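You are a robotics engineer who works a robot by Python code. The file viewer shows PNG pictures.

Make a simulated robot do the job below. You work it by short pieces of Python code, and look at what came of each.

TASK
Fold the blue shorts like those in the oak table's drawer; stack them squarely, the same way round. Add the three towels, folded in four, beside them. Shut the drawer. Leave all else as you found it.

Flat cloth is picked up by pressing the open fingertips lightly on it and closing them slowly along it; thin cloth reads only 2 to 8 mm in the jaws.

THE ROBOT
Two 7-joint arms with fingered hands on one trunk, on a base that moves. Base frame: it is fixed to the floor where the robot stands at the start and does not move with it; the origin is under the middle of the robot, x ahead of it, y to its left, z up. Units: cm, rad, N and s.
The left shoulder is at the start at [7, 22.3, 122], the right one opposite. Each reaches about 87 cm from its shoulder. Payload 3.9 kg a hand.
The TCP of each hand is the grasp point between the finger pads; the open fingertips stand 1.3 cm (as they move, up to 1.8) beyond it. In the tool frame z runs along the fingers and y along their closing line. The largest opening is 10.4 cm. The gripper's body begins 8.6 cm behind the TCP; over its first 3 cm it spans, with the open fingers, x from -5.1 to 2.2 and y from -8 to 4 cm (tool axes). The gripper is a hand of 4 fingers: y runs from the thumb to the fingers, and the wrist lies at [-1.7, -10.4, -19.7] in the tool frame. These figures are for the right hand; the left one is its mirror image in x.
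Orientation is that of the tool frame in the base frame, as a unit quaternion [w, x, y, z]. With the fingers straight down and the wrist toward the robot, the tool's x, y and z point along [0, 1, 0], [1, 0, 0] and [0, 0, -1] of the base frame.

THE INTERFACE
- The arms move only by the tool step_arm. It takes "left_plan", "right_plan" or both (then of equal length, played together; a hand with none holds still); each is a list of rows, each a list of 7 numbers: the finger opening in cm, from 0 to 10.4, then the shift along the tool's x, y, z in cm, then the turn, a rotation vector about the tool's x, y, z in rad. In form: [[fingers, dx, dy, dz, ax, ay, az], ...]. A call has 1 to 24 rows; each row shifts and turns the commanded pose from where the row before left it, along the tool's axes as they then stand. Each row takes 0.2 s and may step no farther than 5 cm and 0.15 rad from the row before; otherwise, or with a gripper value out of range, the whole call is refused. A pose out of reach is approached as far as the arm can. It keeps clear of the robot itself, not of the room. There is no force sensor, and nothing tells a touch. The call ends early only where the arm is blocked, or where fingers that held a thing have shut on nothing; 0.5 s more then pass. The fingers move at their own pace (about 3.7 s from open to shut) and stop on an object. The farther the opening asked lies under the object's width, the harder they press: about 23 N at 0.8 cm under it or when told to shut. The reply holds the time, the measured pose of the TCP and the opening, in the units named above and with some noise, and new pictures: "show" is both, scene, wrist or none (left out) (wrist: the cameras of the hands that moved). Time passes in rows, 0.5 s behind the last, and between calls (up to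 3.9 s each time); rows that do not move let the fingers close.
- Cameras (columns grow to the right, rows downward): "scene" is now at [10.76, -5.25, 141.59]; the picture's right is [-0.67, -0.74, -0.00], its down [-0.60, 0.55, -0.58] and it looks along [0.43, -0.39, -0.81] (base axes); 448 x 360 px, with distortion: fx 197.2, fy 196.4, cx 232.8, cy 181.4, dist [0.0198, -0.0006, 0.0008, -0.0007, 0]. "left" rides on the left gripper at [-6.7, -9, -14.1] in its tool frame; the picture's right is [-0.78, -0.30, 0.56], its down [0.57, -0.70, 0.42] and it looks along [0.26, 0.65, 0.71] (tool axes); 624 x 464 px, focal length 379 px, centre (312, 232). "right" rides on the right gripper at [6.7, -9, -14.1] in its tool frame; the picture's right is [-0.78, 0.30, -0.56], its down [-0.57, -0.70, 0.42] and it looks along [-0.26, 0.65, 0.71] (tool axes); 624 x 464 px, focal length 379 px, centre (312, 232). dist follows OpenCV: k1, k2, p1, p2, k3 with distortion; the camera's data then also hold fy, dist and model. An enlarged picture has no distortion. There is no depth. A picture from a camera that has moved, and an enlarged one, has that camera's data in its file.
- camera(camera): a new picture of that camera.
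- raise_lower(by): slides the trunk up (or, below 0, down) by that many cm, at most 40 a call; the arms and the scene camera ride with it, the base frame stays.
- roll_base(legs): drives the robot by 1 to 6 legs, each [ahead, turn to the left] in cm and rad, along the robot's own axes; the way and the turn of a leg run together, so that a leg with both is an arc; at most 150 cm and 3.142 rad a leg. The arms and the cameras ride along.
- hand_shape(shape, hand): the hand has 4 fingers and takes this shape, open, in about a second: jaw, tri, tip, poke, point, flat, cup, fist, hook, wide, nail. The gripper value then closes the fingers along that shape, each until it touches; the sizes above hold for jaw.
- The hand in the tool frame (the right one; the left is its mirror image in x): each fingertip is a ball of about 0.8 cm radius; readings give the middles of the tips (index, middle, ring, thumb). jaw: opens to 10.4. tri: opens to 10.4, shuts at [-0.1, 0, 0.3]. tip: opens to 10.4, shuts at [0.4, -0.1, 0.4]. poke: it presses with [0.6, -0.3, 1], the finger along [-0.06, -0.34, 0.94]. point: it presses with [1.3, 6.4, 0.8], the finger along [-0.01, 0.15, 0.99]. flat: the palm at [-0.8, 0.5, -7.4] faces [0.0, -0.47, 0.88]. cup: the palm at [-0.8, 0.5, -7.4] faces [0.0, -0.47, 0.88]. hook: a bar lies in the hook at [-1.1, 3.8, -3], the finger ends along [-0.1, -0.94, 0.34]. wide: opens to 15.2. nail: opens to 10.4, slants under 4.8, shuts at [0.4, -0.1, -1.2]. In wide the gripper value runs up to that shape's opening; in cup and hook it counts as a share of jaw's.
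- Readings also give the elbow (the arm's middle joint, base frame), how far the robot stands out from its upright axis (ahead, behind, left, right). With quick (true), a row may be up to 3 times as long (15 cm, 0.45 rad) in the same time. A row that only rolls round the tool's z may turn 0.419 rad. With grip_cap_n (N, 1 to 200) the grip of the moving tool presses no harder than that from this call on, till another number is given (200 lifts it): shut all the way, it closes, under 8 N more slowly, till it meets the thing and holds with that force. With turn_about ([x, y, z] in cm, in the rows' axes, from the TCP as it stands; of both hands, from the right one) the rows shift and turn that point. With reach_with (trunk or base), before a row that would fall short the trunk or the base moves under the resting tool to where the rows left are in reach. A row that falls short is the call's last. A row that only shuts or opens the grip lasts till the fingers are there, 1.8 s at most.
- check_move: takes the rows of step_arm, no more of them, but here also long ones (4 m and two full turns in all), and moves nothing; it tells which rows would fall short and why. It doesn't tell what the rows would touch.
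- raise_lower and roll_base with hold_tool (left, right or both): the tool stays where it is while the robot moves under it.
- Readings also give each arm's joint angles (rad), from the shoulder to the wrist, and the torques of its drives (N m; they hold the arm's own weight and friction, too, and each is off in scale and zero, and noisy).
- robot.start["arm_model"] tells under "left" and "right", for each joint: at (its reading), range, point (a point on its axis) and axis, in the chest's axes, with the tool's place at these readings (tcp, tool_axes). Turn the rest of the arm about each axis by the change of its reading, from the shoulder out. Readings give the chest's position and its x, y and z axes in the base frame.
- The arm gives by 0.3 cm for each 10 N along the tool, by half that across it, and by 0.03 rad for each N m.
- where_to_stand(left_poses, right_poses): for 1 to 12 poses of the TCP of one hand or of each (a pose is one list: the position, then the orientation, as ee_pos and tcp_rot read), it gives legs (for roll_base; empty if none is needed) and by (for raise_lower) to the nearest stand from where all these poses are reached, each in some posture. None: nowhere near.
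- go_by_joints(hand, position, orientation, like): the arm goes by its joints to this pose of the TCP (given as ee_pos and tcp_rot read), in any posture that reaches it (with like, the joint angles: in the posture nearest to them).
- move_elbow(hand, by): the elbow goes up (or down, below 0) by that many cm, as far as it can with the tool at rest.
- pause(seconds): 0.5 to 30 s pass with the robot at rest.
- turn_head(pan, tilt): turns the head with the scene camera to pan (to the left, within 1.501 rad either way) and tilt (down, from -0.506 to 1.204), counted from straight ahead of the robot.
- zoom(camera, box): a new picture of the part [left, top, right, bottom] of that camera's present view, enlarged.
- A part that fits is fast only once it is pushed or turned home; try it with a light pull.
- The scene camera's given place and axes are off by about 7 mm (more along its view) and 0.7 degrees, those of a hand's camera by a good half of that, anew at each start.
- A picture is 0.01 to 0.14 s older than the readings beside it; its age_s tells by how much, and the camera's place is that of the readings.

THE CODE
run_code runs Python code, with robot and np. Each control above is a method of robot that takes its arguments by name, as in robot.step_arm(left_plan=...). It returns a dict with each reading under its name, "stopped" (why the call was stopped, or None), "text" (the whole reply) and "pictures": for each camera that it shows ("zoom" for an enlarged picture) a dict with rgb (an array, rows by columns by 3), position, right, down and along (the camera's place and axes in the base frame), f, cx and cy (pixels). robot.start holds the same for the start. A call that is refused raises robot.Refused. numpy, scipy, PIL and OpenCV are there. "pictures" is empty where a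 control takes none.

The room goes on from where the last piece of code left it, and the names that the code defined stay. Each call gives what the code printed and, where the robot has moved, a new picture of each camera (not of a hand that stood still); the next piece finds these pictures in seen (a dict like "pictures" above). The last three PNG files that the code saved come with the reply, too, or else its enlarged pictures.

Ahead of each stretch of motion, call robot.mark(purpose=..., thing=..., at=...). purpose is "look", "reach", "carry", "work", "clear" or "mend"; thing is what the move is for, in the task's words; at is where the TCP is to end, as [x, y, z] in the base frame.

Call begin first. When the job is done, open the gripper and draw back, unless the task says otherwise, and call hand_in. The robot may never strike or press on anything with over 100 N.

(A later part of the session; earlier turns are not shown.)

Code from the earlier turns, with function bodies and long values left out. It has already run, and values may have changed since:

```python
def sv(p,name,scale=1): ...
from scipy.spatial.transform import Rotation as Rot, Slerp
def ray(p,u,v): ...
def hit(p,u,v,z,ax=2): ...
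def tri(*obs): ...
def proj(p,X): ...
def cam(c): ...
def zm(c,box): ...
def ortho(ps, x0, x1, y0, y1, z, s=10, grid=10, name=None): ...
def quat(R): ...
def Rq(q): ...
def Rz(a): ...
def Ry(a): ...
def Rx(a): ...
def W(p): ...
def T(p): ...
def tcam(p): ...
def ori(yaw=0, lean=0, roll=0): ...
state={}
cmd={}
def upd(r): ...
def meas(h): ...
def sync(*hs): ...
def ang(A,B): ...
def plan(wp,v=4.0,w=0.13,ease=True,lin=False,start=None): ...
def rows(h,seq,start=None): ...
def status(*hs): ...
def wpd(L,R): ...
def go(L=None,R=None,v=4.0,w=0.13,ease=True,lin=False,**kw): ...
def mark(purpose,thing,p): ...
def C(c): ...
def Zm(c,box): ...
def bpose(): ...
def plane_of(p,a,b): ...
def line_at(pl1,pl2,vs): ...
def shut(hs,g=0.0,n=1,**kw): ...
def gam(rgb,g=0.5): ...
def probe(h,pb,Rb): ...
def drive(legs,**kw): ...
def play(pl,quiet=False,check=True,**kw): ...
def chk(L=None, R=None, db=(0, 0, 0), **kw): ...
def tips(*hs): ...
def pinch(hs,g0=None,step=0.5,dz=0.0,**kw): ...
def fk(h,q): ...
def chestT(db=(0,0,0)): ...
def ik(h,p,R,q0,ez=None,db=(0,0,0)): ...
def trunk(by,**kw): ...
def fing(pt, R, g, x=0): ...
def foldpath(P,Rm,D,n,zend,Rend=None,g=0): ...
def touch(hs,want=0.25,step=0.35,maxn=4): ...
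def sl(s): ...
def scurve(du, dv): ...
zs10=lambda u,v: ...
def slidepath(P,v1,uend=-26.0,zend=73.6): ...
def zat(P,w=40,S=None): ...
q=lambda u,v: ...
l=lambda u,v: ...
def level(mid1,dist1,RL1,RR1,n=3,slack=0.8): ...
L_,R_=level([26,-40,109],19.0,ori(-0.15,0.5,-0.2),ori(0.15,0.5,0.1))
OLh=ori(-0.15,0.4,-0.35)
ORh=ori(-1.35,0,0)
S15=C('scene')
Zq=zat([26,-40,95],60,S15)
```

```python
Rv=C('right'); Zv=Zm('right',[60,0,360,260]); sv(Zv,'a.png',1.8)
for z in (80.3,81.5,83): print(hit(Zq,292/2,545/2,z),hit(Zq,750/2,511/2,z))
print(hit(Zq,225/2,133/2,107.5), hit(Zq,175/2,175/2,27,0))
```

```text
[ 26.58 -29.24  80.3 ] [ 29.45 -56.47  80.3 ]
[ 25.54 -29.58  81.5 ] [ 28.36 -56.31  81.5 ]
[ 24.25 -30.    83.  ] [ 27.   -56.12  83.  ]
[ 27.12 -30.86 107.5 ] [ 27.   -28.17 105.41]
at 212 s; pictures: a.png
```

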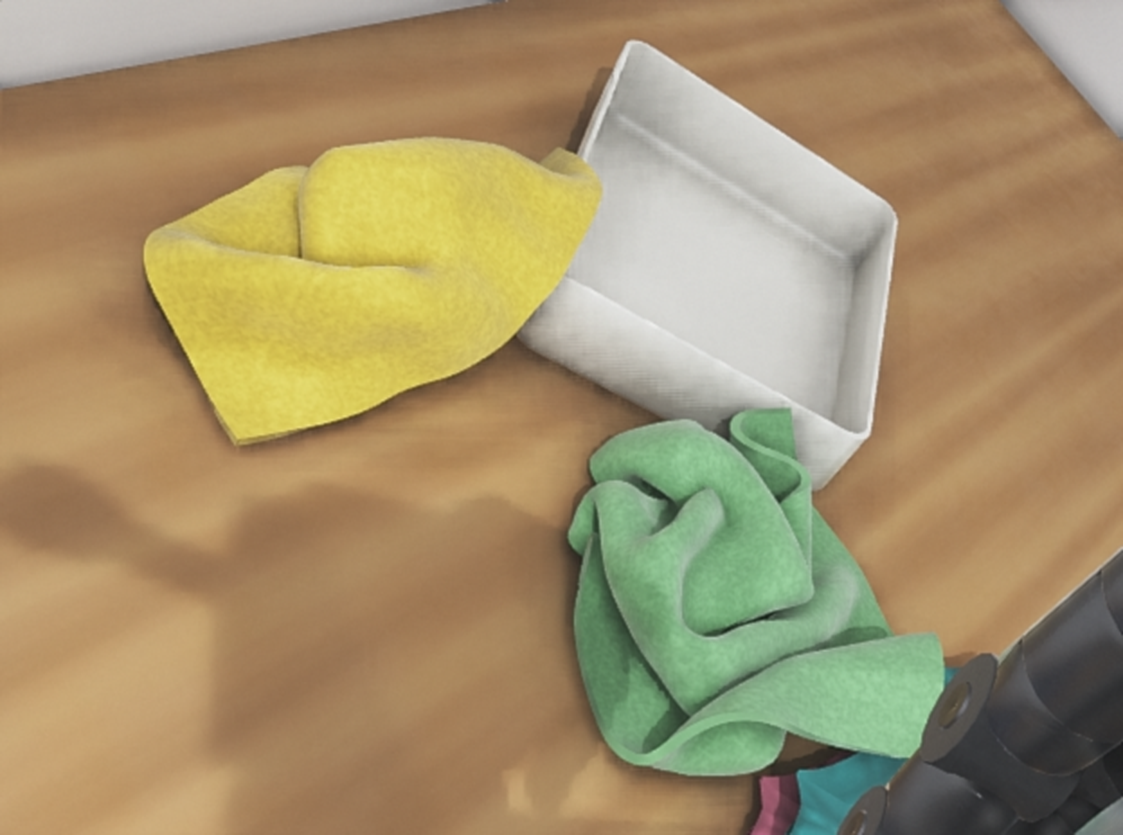

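```python
mark('work','white towel',[7.5,-30,92.5])
go(L=[([22,-30,105.5],OLh,0),([7,-29.8,92],OLh,0)],R=[([22.5,-50.8,105.5],ORh,0),([7.5,-51,92],ORh,0)],v=2.2)
S15=C('scene'); Zq=zat([18,-42,82],55,S15); sv(Zq,'b.png',2); ortho([S15,Zq],0,40,-65,-20,80.4,s=20,grid=5,name='a.png');
```

```text
left at [  6.8  -29.87  92.05] err [-0.2  -0.07  0.05] aerr 0.007 gap 0.0 q [-0.16  1.02 -0.57  2.11 -0.07 -0.34  1.23] tq [ 5.72  7.51  7.42  5.55 -1.05  0.09 -0.1 ]
right at [  7.45 -51.42  92.02] err [-0.05 -0.42  0.02] aerr 0.027 gap 0.11 q [ 1.39  0.48 -1.65  1.74  1.22 -1.82  2.92] tq [15.86  4.57  7.03 -0.19 -0.82 -1.35 -0.01]
at 215 s; pictures: scene, right, left, b.png, a.png
```

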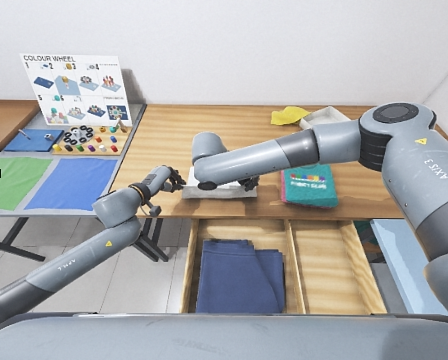

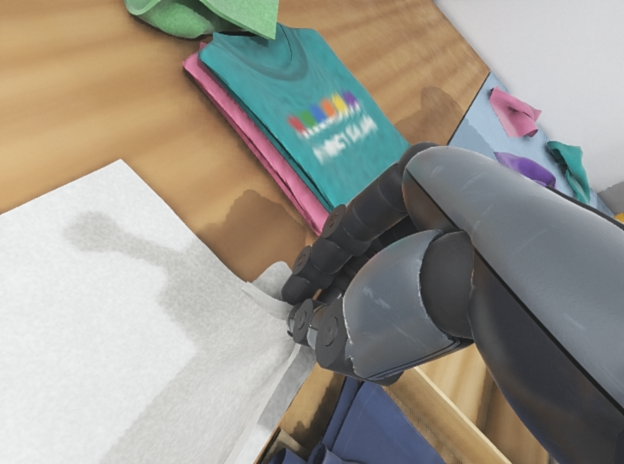

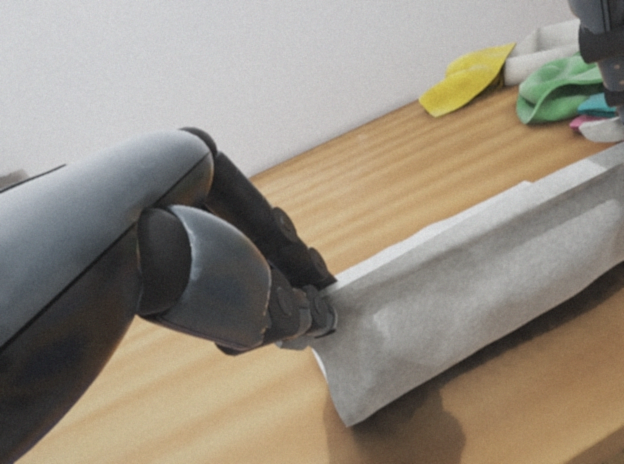

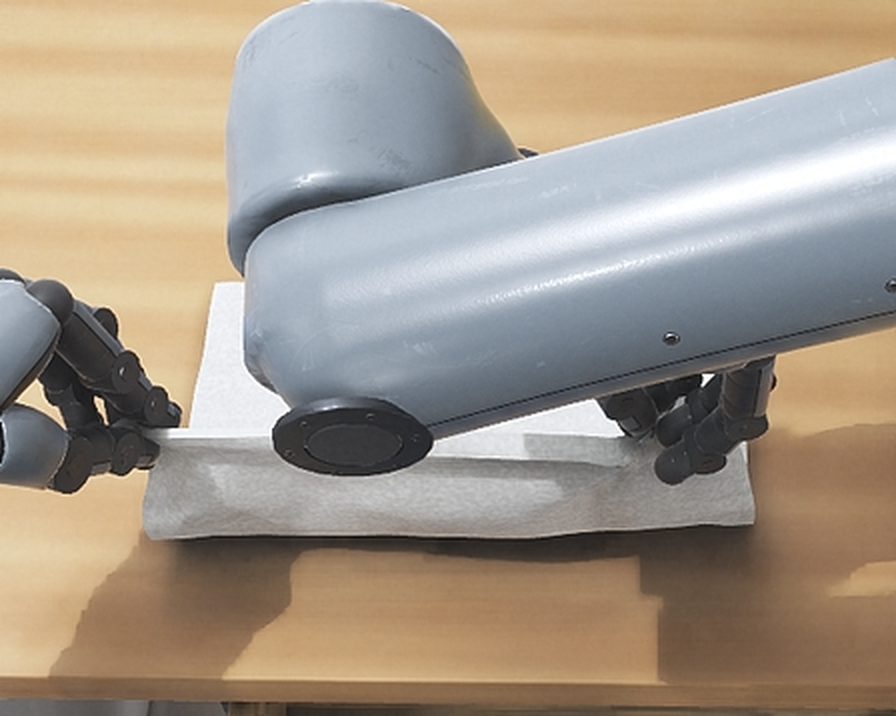

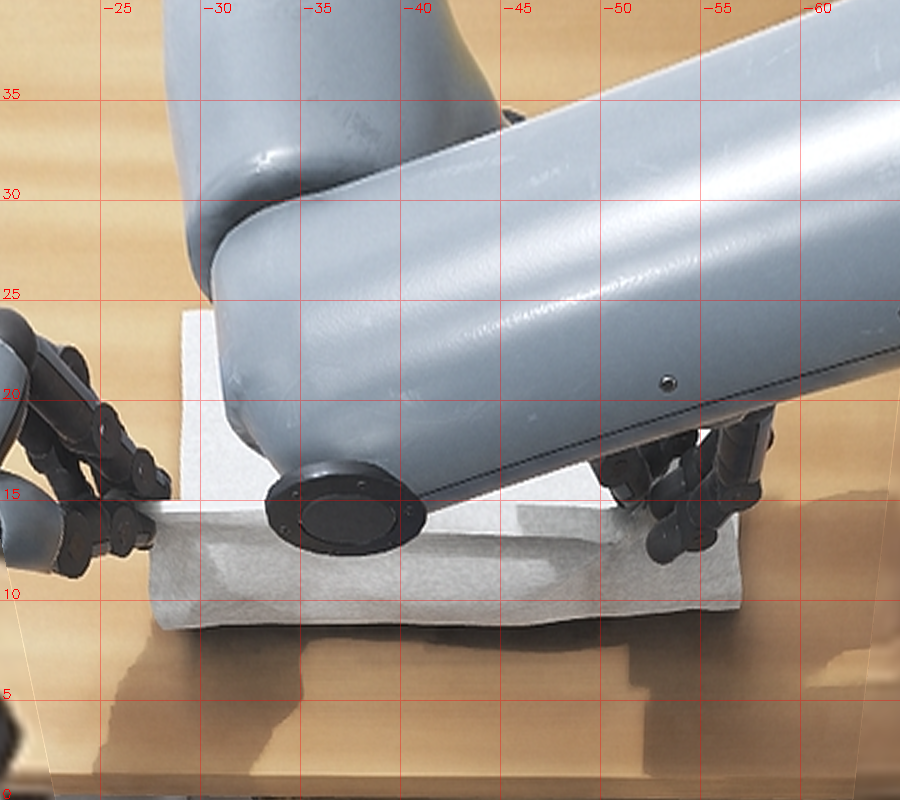

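```python
Rc=C('right'); Lc=C('left'); print('far right',hit(Rc,121,158,80.0),hit(Rc,0,214,80.0),hit(Lc,527,180,80.5),'far left',hit(Zq,215/2,283/2,80.4))
for yw in (-1.35,-1.1,-0.9):
    print(yw,end=' ')
    chk(L=[([11.5,-30.3,93],ori(-0.1,0.2,-0.3),0),([22.3,-31,82.9],ori(-0.05,-0.2,-0.2),0)],R=[([11.8,-51.4,93],ori(yw,0),0),([22.3,-52.2,82.7],Ry(0.1)@ori(yw,0),0)])
```

```text
far right [ 23.02 -57.1   80.  ] [ 23.2  -48.44  80.  ] [ 24.19 -57.84  80.5 ] far left [ 24.38 -29.15  80.4 ]
-1.35 7 rows; ['right hand would fall short: row 7 (row 7: the arm is stretched; short by 1.7 cm and 0.0 rad; the last pose is in reach with the trunk moved by -5.0 cm; with reach_with the robot looks for a place from which the rows are in reach)']
-1.1 7 rows; ['every row is in reach']
-0.9 9 rows; ['every row is in reach']
at 215 s; pictures: scene
```

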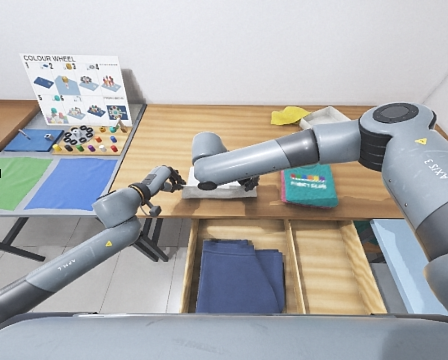

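```python
eL=np.array([22.3,-31,82.9]); eR=np.array([21.7,-52.5,82.7]); OLe=ori(-0.05,-0.2,-0.2); ORe=Ry(0.1)@ori(-1.15,0)
mark('work','white towel',eL)
go(L=[([12,-30.4,93.3],ori(-0.1,0.2,-0.3),0),(eL,OLe,0)],R=[([12,-51.8,93.2],ori(-1.25,0),0),(eR,ORe,0)],v=1.8)
S15=C('scene'); Zq=zat([18,-42,82],55,S15); ortho([S15,Zq],0,40,-65,-20,80.8,s=20,grid=5,name='a.png');
```

```text
left at [ 22.07 -31.16  83.01] err [-0.23 -0.16  0.11] aerr 0.006 gap 0.0 q [ 0.77  0.74 -1.06  1.35  0.9  -0.85  0.82] tq [16.48  8.93  7.44  1.77 -1.6  -0.03 -0.12]
right at [ 21.73 -52.57  82.81] err [ 0.03 -0.07  0.11] aerr 0.031 gap 0.08 q [ 1.28  0.08 -1.76  0.74  1.15 -1.43  2.2 ] tq [18.45  5.8   3.24 -2.67 -1.4  -1.02 -0.01]
at 218 s; pictures: scene, right, left, a.png
```

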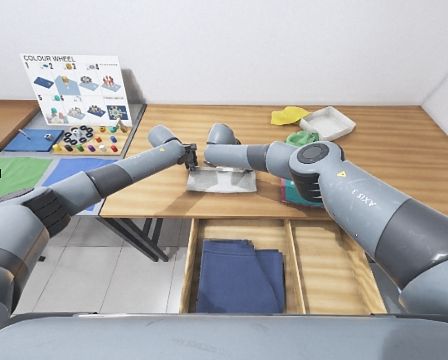

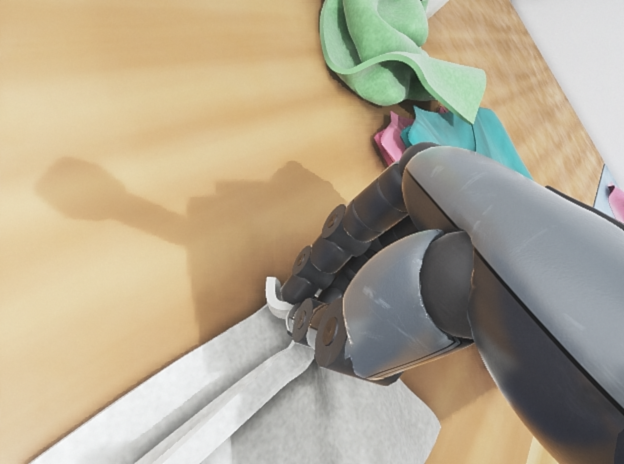

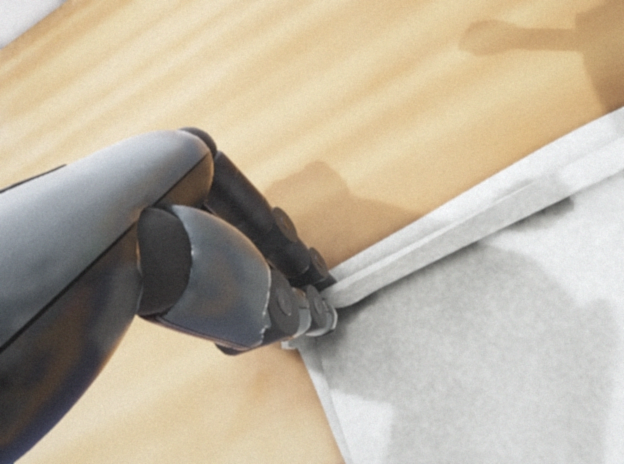

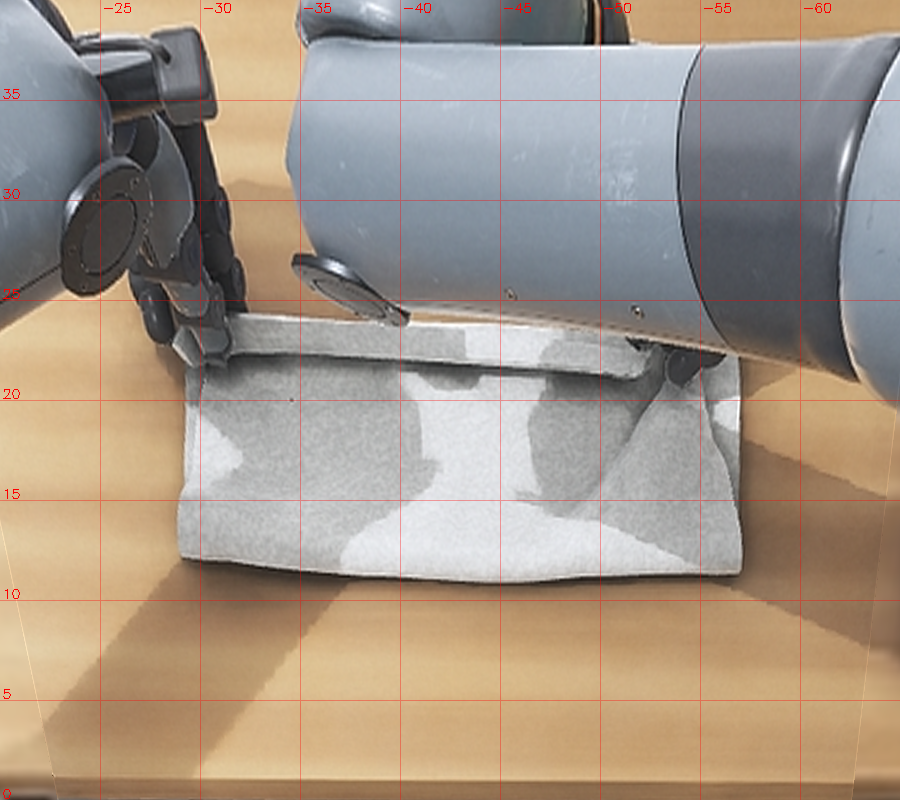

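```python
mark('clear','white towel',[18,-62,92])
shut(['left','right'],2.2,quiet=True)
L_=[(eL+[3.8,0.3,0.1],ori(-0.05,0,-0.1),2.2),(eL+[3.8,2,6],ori(-0.1,0.1),3),([18,-20,91],ori(-0.5,0.1),4.2)]
R_=[(eR+[2.3,-4,0.1],ori(-0.85,0.05),2.2),(eR+[1.5,-6,7],ori(-0.4,0.05),3),([17,-63,92],ori(0.7,0.06),4.2)]
chk(L=L_,R=R_); go(L=L_,R=R_,v=[1.2,2.5,4],w=0.145)
S15=C('scene'); Zq=zat([18,-42,81],45,S15); sv(Zq,'b.png',2); ortho([S15,Zq],0,40,-65,-20,80.8,s=20,grid=5,name='a.png');
```

```text
16 rows; ['every row is in reach']
left at [ 17.82 -19.99  91.13] err [-0.18  0.01  0.13] aerr 0.008 gap 4.08 q [ 0.69  1.31 -1.11  1.8   1.03 -0.44  0.38] tq [14.56  8.29  8.8   1.67 -0.8   0.73 -0.02]
right at [ 17.32 -63.34  92.13] err [ 0.32 -0.34  0.13] aerr 0.033 gap 4.05 q [ 1.54  1.13 -2.18  1.75  0.34 -0.07  1.39] tq [16.83  4.59  8.3  -1.26 -0.23  0.22  0.02]
at 224 s; pictures: scene, right, left, b.png, a.png
```

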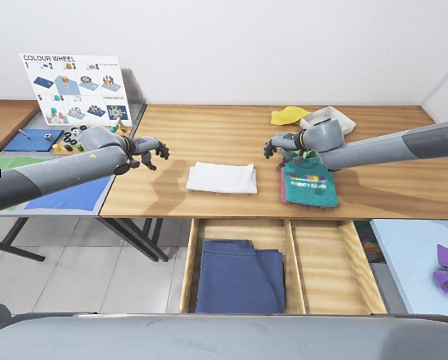

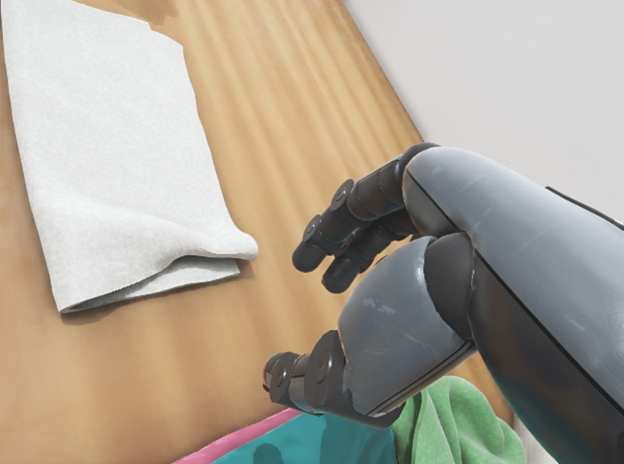

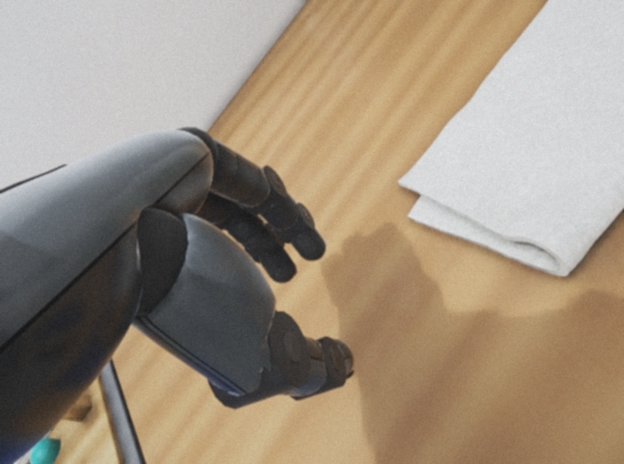

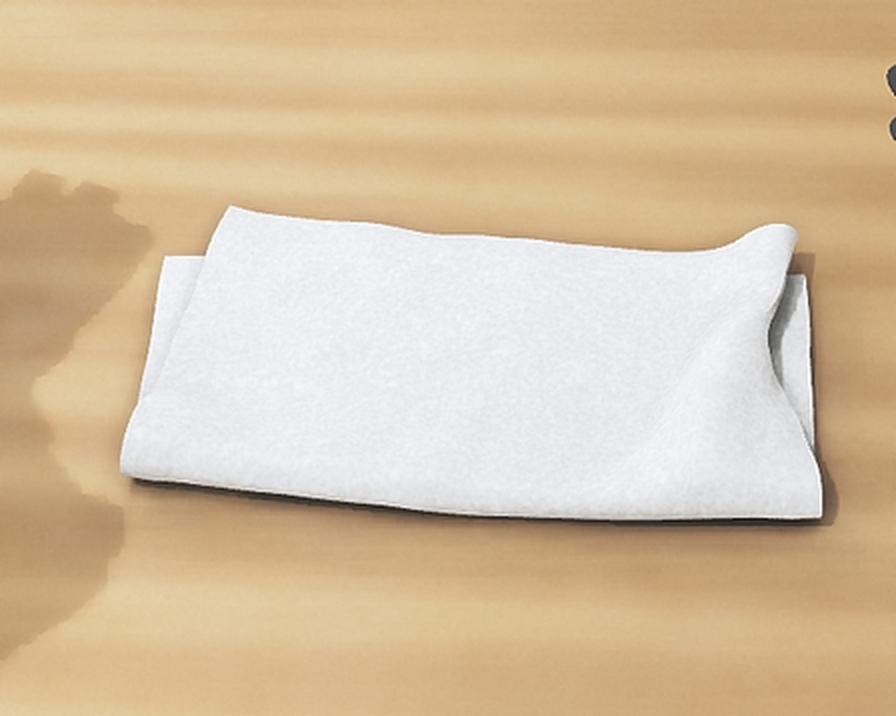

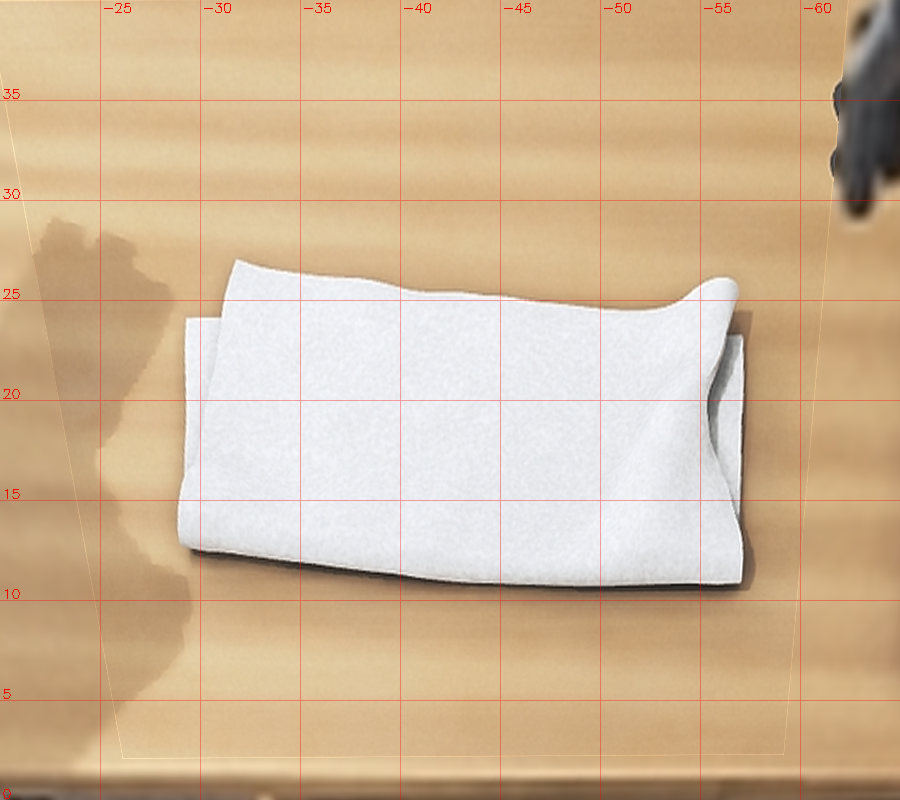

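```python
Zr=Zm('right',[30,180,300,340]); sv(Zr,'a.png',1.6); Zl=Zm('left',[380,140,600,300]); sv(Zl,'b.png',1.4)
Rc=C('right'); Lc=C('left')
print('left top corner',tri((Lc,398,183),(Zq,231/2,206/2)),'left low',tri((Lc,408,216),(Zq,163/2,256/2)))
print('arch',tri((Rc,175,259),(Zq,769/2,345/2)),'low right',tri((Rc,240,274),(Zq,806/2,275/2)),'curl',tri((Rc,256,248),(Zq,792/2,228/2)))
```

```text
left top corner (array([ 26.9 , -31.92,  81.07]), [0.13, 0.13]) left low (array([ 23.88, -29.35,  81.23]), [0.13, 0.13])
arch (array([ 17.33, -55.53,  82.28]), [0.82, 0.82]) low right (array([ 22.71, -57.32,  80.53]), [0.56, 0.56]) curl (array([ 23.08, -56.43,  83.24]), [0.53, 0.53])
at 224 s; pictures: a.png, b.png
```

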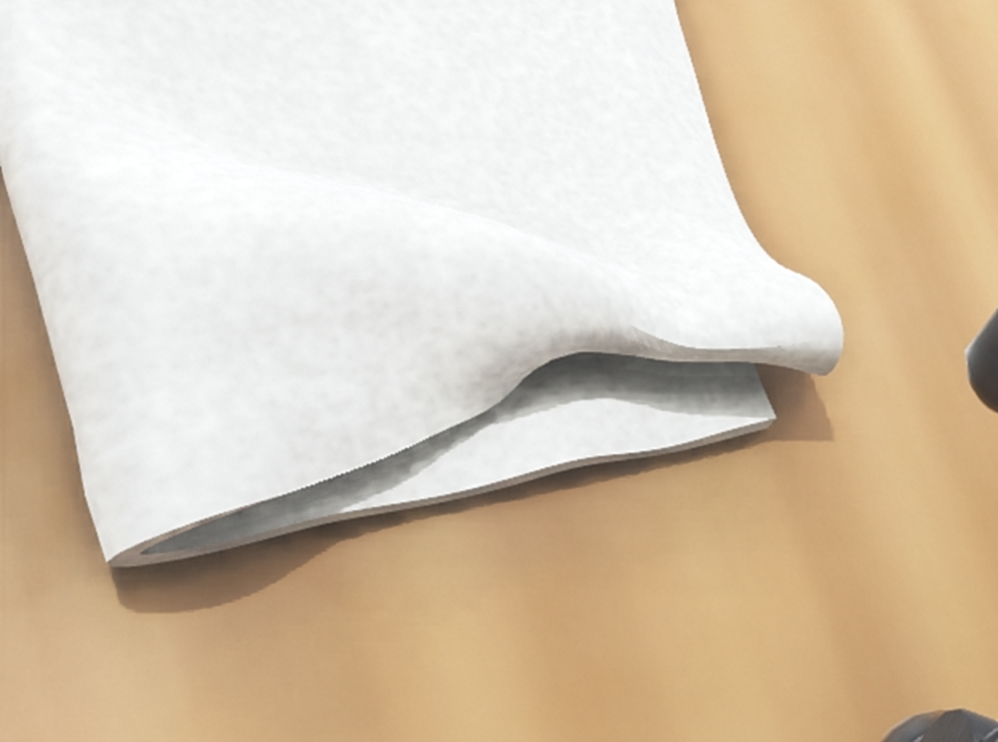

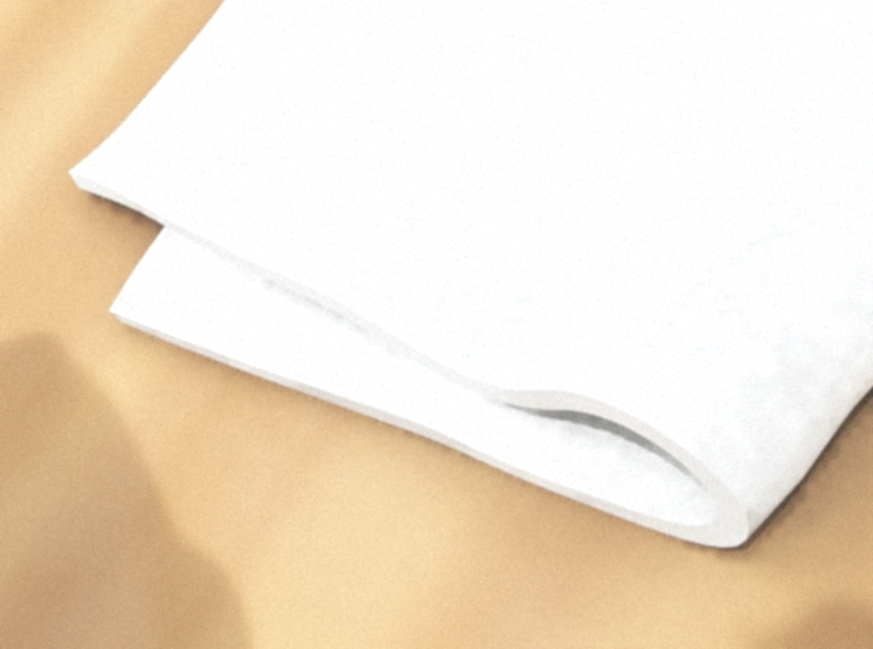

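```python
RSL=ori(-0.25,-0.25)
a0=fing([29.0,-34.9,81.25],RSL,4.2); a1=fing([24.9,-33.4,81.25],RSL,4.2)
OR=ori(1.4,0.06); PR=np.array([16.6,-55.9,81.1])
L_=[(a0+[0,1,4],RSL,4.2),(a0,RSL,4.2)]; R_=[(PR+[0,-5,7],ori(1.25,0.06),3.6),(PR+[0,-4,6],OR,3.6)]
chk(L=L_+[(a1,RSL,4.2)],R=R_+[(PR,OR,3.6)])
for yw,ln in ((1.4,-0.2),(1.3,-0.1),(1.3,0)): chk(L=[([15,-12,92],ori(0,0),4)]*1,R=[([17,-34,83.5],ori(yw,ln),0)])
mark('mend','white towel',a1)
go(L=L_,R=R_,v=[3.5,1.4]); tips('left')
```

```text
9 rows; ['every row is in reach']
9 rows; ['every row is in reach']
9 rows; ['every row is in reach']
9 rows; ['every row is in reach']
left at [ 26.23 -34.19  82.45] err [-0.14  0.04  0.11] aerr 0.001 gap 4.1 q [ 1.03  0.5  -1.25  0.97  1.06 -0.87  0.51] tq [19.89  5.05  5.89  2.34 -1.05  0.55  0.07]
right at [ 16.91 -60.27  87.19] err [ 0.31 -0.37  0.09] aerr 0.032 gap 3.62 q [ 1.49  0.82 -2.29  1.26  0.21  0.61  1.11] tq [18.93  4.66  6.19 -2.9   0.54  0.48  0.03]
left tips z [81.37 81.33 81.63 82.87] tool [[-0.94, 2.94, 0.37], [1.08, 2.89, 0.42], [3.16, 2.91, 0.11], [0.04, -2.93, 0.31]]
at 226 s; pictures: scene, right, left
```

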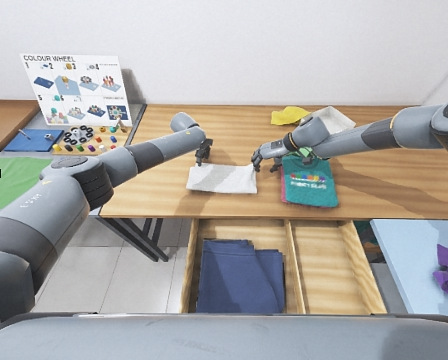

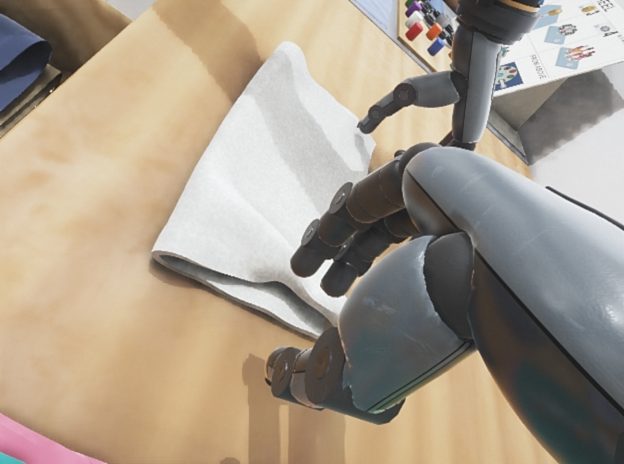

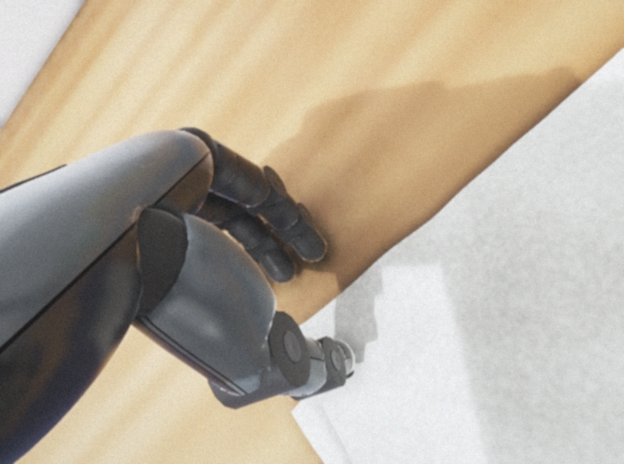

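```python
go(L=[(a0+[-0.6,0.1,-0.15],RSL,4.2),(a1+[0,0,-0.15],RSL,4.2)],v=0.8)
Lc=C('left'); sv(Lc,'c.png')
go(L=[(a1+[1.2,0,4],RSL,4.2),([17,-15,92],ori(-0.3,0.1),4.2)],v=[1.6,4])
S15=C('scene'); Zq=zat([18,-42,81],45,S15); ortho([S15,Zq],0,40,-65,-20,80.9,s=20,grid=5,name='a.png');
```

```text
left at [ 22.06 -32.79  82.35] err [-0.21 -0.06  0.16] aerr 0.003 gap 4.1 q [ 0.94  0.68 -1.27  1.27  0.96 -0.89  0.66] tq [18.86  4.89  7.74  2.16 -0.95  0.31 -0.03]
left at [ 16.79 -15.01  92.17] err [-0.21 -0.01  0.17] aerr 0.003 gap 4.1 q [ 0.61  1.41 -1.07  1.84  0.85 -0.45  0.68] tq [12.17 10.1   8.87  1.82 -0.95  0.76 -0.01]
at 230 s; pictures: scene, left, c.png, a.png
```

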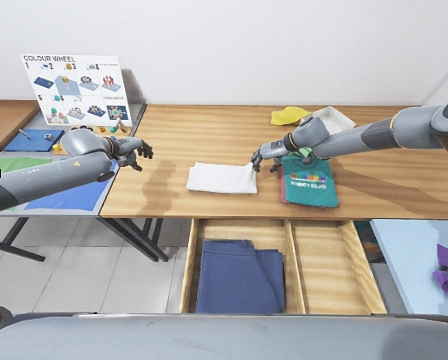

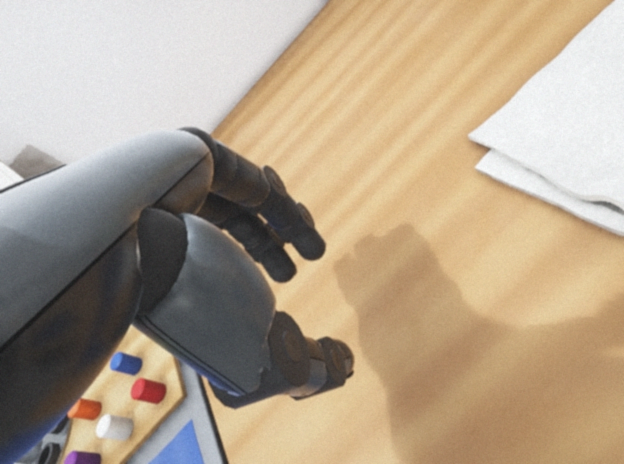

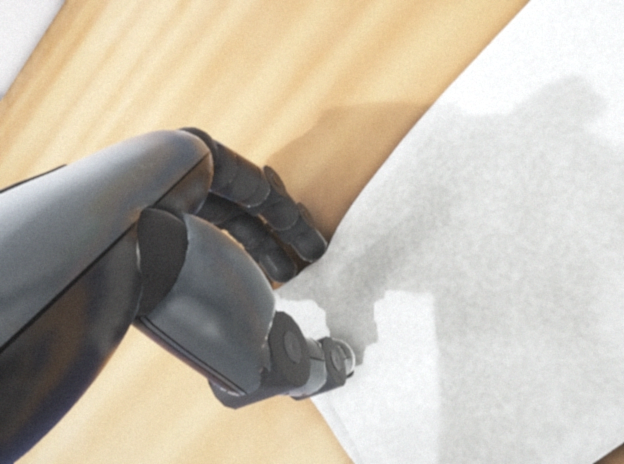

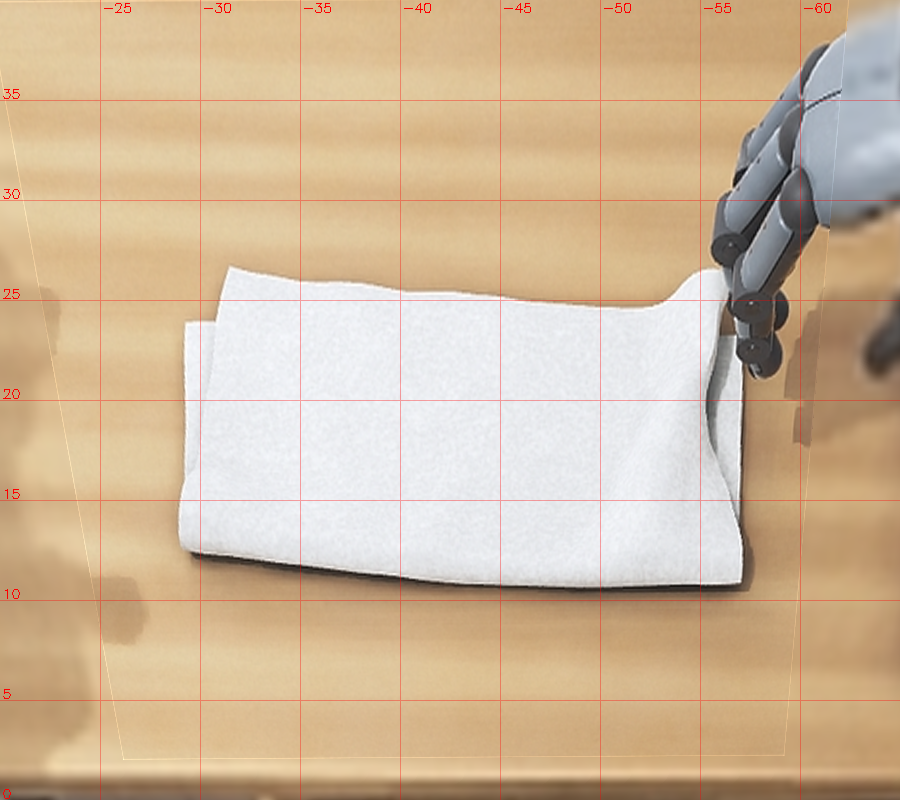

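```python
OL=ori(-0.1,-0.1); PL=np.array([26.5,-33.4,81.5])
OR=ori(1.5,0.55); PR=np.array([20.0,-52.5,83.0])
L_=[(PL+[-0.5,1,5],OL,2.0),(PL,OL,2.0)]; R_=[(PR+[0,-5.5,2.5],OR,3.6),(PR+[0,-3.5,0.1],OR,3.6)]
ORa=Ry(-0.5)@OR
chk(L=L_+[(None or PL,OL,0),([11,-31.3,93],ori(-0.1,0.3),0)],R=R_+[(PR,OR,0),([11,-53,89.5],ORa,0)])
mark('mend','white towel',PL)
go(L=L_,R=R_,v=[3.5,1.3]); touch('left')
Zr=Zm('right',[150,150,480,440]); sv(Zr,'a.png',1.3)
Zl=Zm('left',[200,190,440,420]); sv(Zl,'b.png',1.2)
Zq=zat([18,-50,82],37); sv(Zq,'c.png',2)
```

```text
17 rows; ['right hand would fall short: row 9 (row 9: joint 3 at its end (1 is at the shoulder); short by 1.5 cm and 0.0 rad; another posture of the arm reaches the last pose; with reach_with the robot looks for a place from which the rows are in reach)']
11 rows; right hand would fall short: row 10 (row 10: joint 3 at its end (1 is at the shoulder); short by 0.8 cm and 0.0 rad; the last pose is in reach with the trunk moved by -15.0 cm; with reach_with the robot looks for a place from which the rows are in reach)
left fingertips at the last pose, as now bent (base frame): [[78.8, -33.4, 80.9], [79.5, -31.5, 80.9], [80.3, -29.6, 81.2], [73.7, -30.5, 81.6]]
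right fingertips at the last pose, as now bent (base frame): [[64.5, -49.7, 84.2], [66.5, -50.2, 84.2], [68.4, -51.0, 84.6], [64.1, -54.3, 81.6]]
Traceback (most recent call last):
  File "code86", line 8, in <module>
    go(L=L_,R=R_,v=[3.5,1.3]); touch('left')
    ~~^^^^^^^^^^^^^^^^^^^^^^^
  File "code7", line 75, in go
    def go(L=None,R=None,v=4.0,w=0.13,ease=True,lin=False,**kw): return play(plan(wpd(L,R),v,w,ease,lin),**kw)
                                                                        ~~~~^^^^^^^^^^^^^^^^^^^^^^^^^^^^^^^^^^
  File "code19", line 7, in play
    if 'fall short' in t: print(N,'rows;',t); raise RuntimeError('not in reach; nothing moved')
                                              ^^^^^^^^^^^^^^^^^^^^^^^^^^^^^^^^^^^^^^^^^^^^^^^^^
RuntimeError: not in reach; nothing moved
at 230 s; pictures: scene
```

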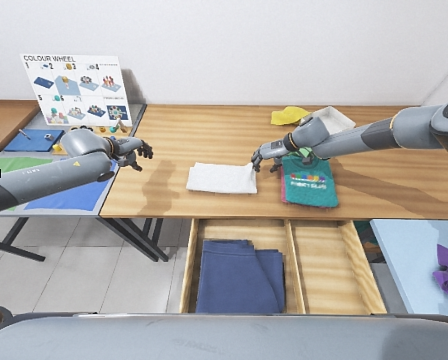

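```python
print(T(state['right_elbow']))
r=upd(robot.move_elbow(hand='right',by=-15)); print(T(state['right_elbow']),r['stopped']); status('right'); sync('right')
chk(L=L_+[(PL,OL,0),([11,-31.3,93],ori(-0.1,0.3),0)],R=R_+[(PR,OR,0),([11,-53,89.5],ORa,0)])
go(L=L_,R=R_,v=[3.5,1.3]); touch('left')
Zr=Zm('right',[150,150,480,440]); sv(Zr,'a.png',1.3)
Zl=Zm('left',[200,190,440,420]); sv(Zl,'b.png',1.2)
Zq=zat([18,-50,82],37); sv(Zq,'c.png',2)
```

```text
[ -7.99 -82.68 128.41]
[-14.   -85.29 113.7 ] None
right at [ 16.91 -60.33  87.15] err [ 0.31 -0.43  0.05] aerr 0.027 gap 3.62 q [ 0.79  0.76 -0.96  1.03 -1.25  1.01  1.75] tq [18.53  6.43  7.66  3.41  1.27 -0.08  0.05]
17 rows; ['every row is in reach']
left at [ 26.36 -33.37  81.73] err [-0.14  0.03  0.23] aerr 0.002 gap 2.0 q [ 0.91  0.58 -1.23  1.13  0.73 -0.8   0.87] tq [16.92  4.33  6.09  3.03 -0.83  0.3   0.04]
right at [ 19.87 -55.9   83.26] err [-0.13  0.1   0.16] aerr 0.003 gap 3.62 q [ 1.11  0.35 -2.55  0.41  1.    1.29  0.79] tq [19.32  5.38  2.53 -5.71  0.74  0.81  0.12]
left at [ 26.36 -33.37  81.73] err [-0.14  0.03  0.23] aerr 0.002 gap 2.0 q [ 0.91  0.58 -1.23  1.13  0.73 -0.8   0.87] tq [16.92  4.33  6.09  3.03 -0.83  0.3   0.04]
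left tips z [81.14 81.13 81.52 81.6 ] tool [[-0.78, 1.8, 0.41], [1.11, 1.83, 0.42], [3.06, 1.76, 0.04], [0.09, -1.83, 0.31]]
at 236 s; pictures: scene, right, left, a.png, b.png, c.png
```

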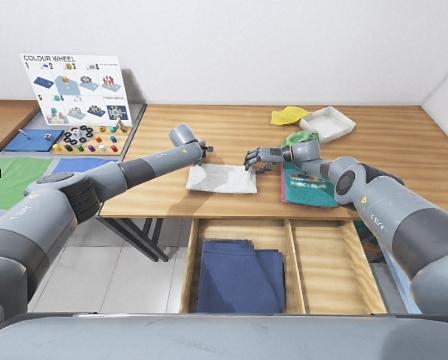

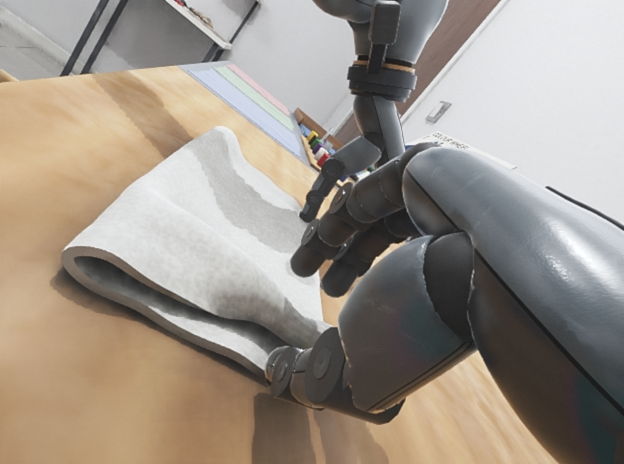

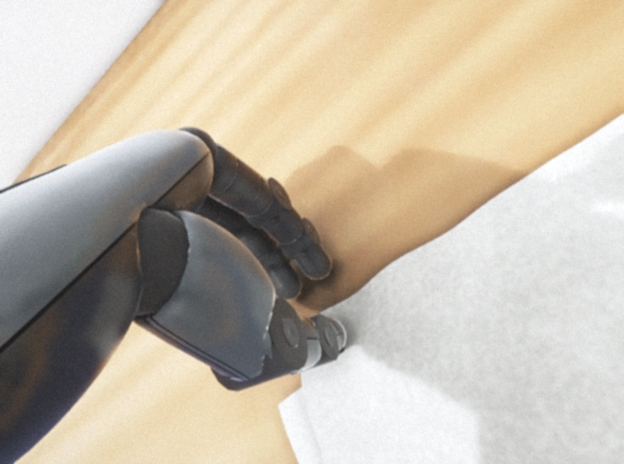

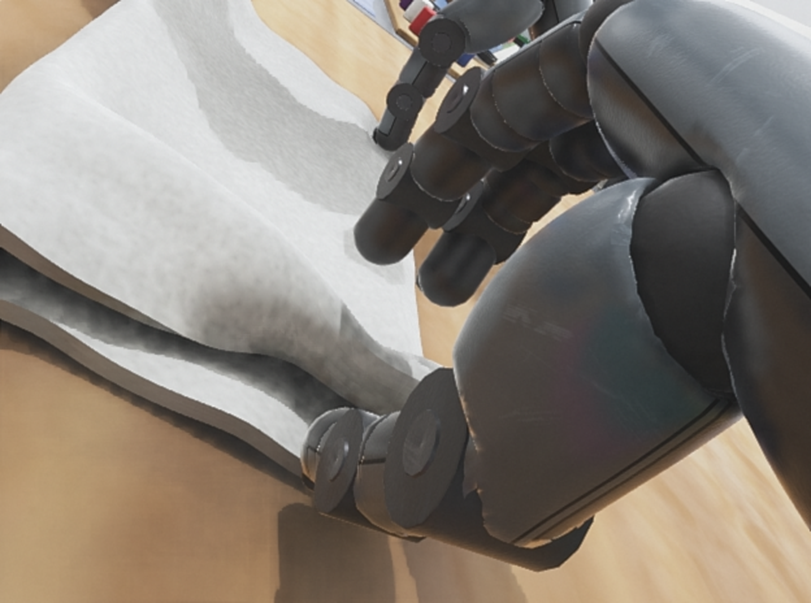

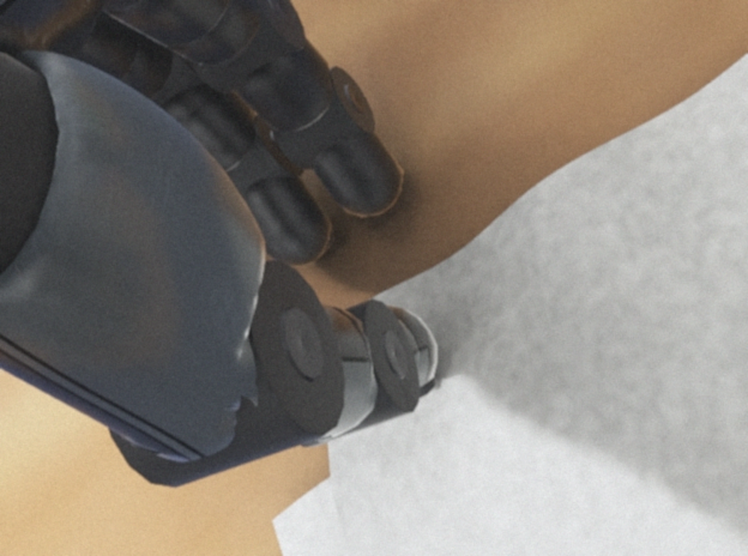

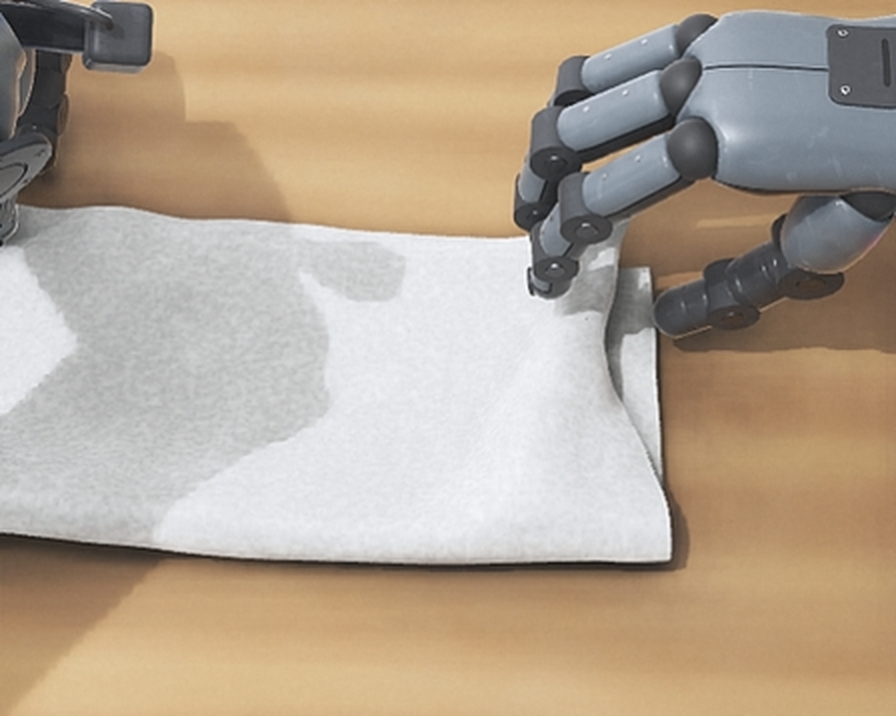

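```python
for px in ((270,357),(330,378),(385,405)): print('top edge',hit(Zr,px[0]/1.3,px[1]/1.3,-55.6,1))
for px in ((220,408),(290,455)): print('low edge',hit(Zr,px[0]/1.3,px[1]/1.3,-57.2,1))
p,R=meas('right'); print([p+R@t for t in state['right_fingertips']], proj(Zr,p+R@state['right_fingertips'][3])*1.3)
```

```text
top edge [ 18.11 -55.6   80.78]
top edge [ 19.58 -55.6   81.09]
top edge [ 21.14 -55.6   81.21]
low edge [ 17.39 -57.2   80.18]
low edge [ 19.34 -57.2   79.96]
[array([ 19.19, -53.41,  84.19]), array([ 21.04, -53.45,  84.37]), array([ 23.21, -53.87,  84.66]), array([ 19.7 , -58.02,  81.56])] [349.9  442.96]
at 236 s; pictures: none, as the robot has not moved
```

```python
p=cmd['right'][0].copy()
go(R=[(p+[0.3,1.0,-0.25],OR,3.6),(p+[0.3,3.0,-0.45],OR,3.6)],v=0.7)
Zr=Zm('right',[150,150,480,440]); sv(Zr,'a.png',1.3)
Zq=zat([18,-50,82],37); sv(Zq,'c.png',2)
```

```text
6 rows; right hand would fall short: row 2 (row 2: joint 3 at its end (1 is at the shoulder); short by 0.7 cm and 0.0 rad; the last pose is in reach with the trunk moved by -15.0 cm; with reach_with the robot looks for a place from which the rows are in reach)
right fingertips at the last pose, as now bent (base frame): [[65.5, -46.4, 83.8], [67.4, -47.0, 83.8], [69.3, -47.9, 84.1], [64.9, -51.0, 81.1]]
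Traceback (most recent call last):
  File "code89", line 3, in <module>
    go(R=[(p+[0.3,1.0,-0.25],OR,3.6),(p+[0.3,3.0,-0.45],OR,3.6)],v=0.7)
    ~~^^^^^^^^^^^^^^^^^^^^^^^^^^^^^^^^^^^^^^^^^^^^^^^^^^^^^^^^^^^^^^^^^
  File "code7", line 75, in go
    def go(L=None,R=None,v=4.0,w=0.13,ease=True,lin=False,**kw): return play(plan(wpd(L,R),v,w,ease,lin),**kw)
                                                                        ~~~~^^^^^^^^^^^^^^^^^^^^^^^^^^^^^^^^^^
  File "code19", line 7, in play
    if 'fall short' in t: print(N,'rows;',t); raise RuntimeError('not in reach; nothing moved')
                                              ^^^^^^^^^^^^^^^^^^^^^^^^^^^^^^^^^^^^^^^^^^^^^^^^^
RuntimeError: not in reach; nothing moved
at 236 s; pictures: scene
```

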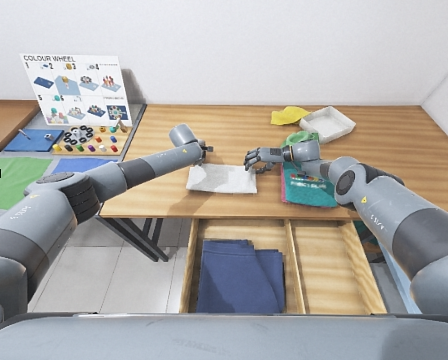

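```python
th_=np.array([0,-2.6,0.3])
def thumb_at(pt,R): return np.array(pt)-R@th_
OR1=ori(1.42,0.53); OR=ori(1.33,0.5)
go(R=[(thumb_at([20.0,-57.0,81.25],OR1),OR1,3.6),(thumb_at([20.1,-55.0,81.05],OR),OR,3.6)],v=0.7)
Zr=Zm('right',[150,150,480,440]); sv(Zr,'a.png',1.3)
Zq=zat([18,-50,82],37); sv(Zq,'c.png',2)
```

```text
right at [ 20.48 -52.89  82.69] err [-0.13  0.03  0.13] aerr 0.002 gap 3.62 q [ 1.18  0.55 -2.17  0.87  0.78  0.86  0.7 ] tq [19.69  4.96  5.12 -3.29  0.45  0.93  0.02]
at 237 s; pictures: scene, right, a.png, c.png
```

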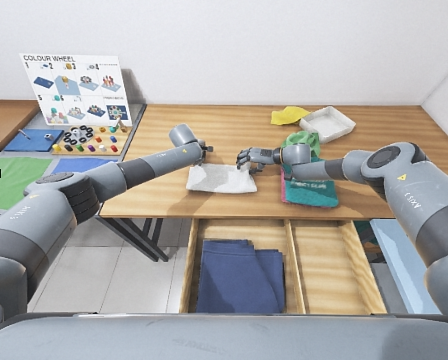

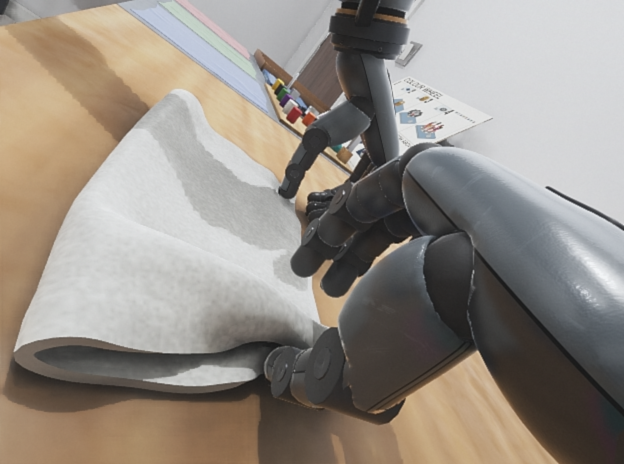

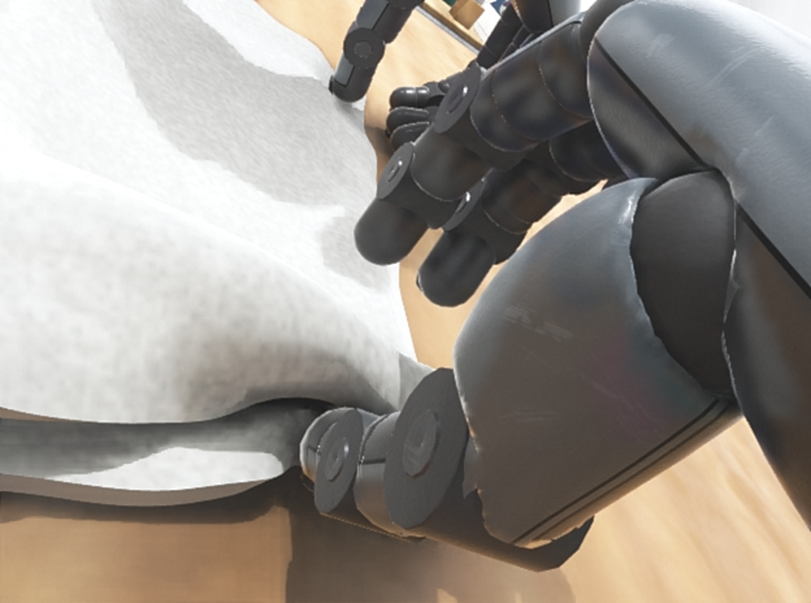

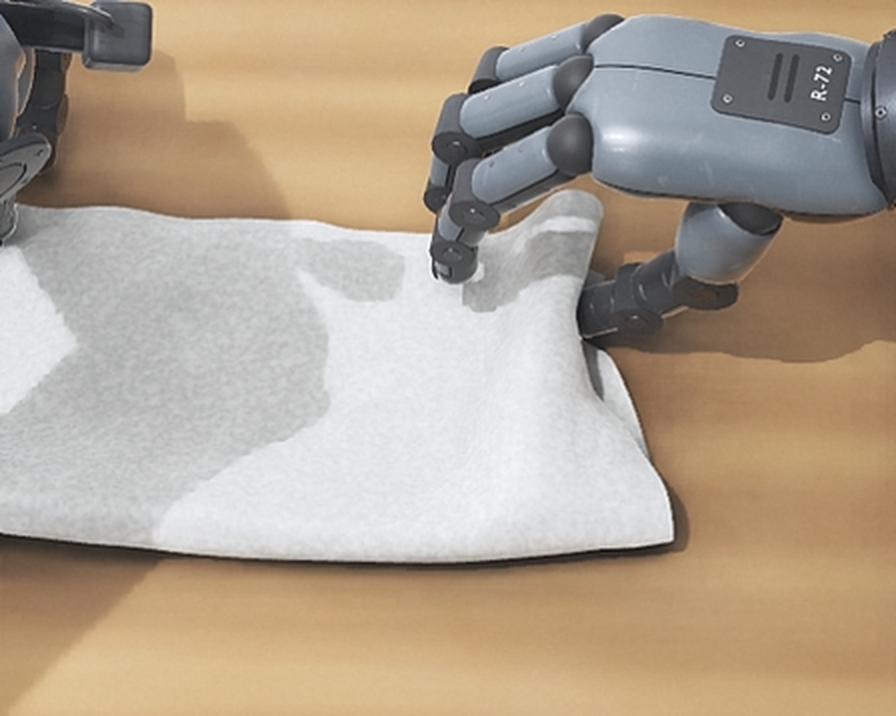

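```python
go(R=[(thumb_at([20.1,-55.0,81.75],OR),OR,3.6),(thumb_at([20.1,-54.4,81.85],OR),OR,3.6)],v=0.5)
Zr=Zm('right',[150,200,450,450]); sv(Zr,'a.png',1.4)
Zq=zat([18,-50,82],37); sv(Zq,'c.png',2)
```

```text
right at [ 20.51 -52.22  83.47] err [-0.1   0.1   0.11] aerr 0.003 gap 3.62 q [ 1.2   0.56 -2.16  0.91  0.78  0.83  0.69] tq [20.27  5.62  5.48 -2.76  0.33  0.84  0.02]
at 239 s; pictures: scene, right, a.png, c.png
```

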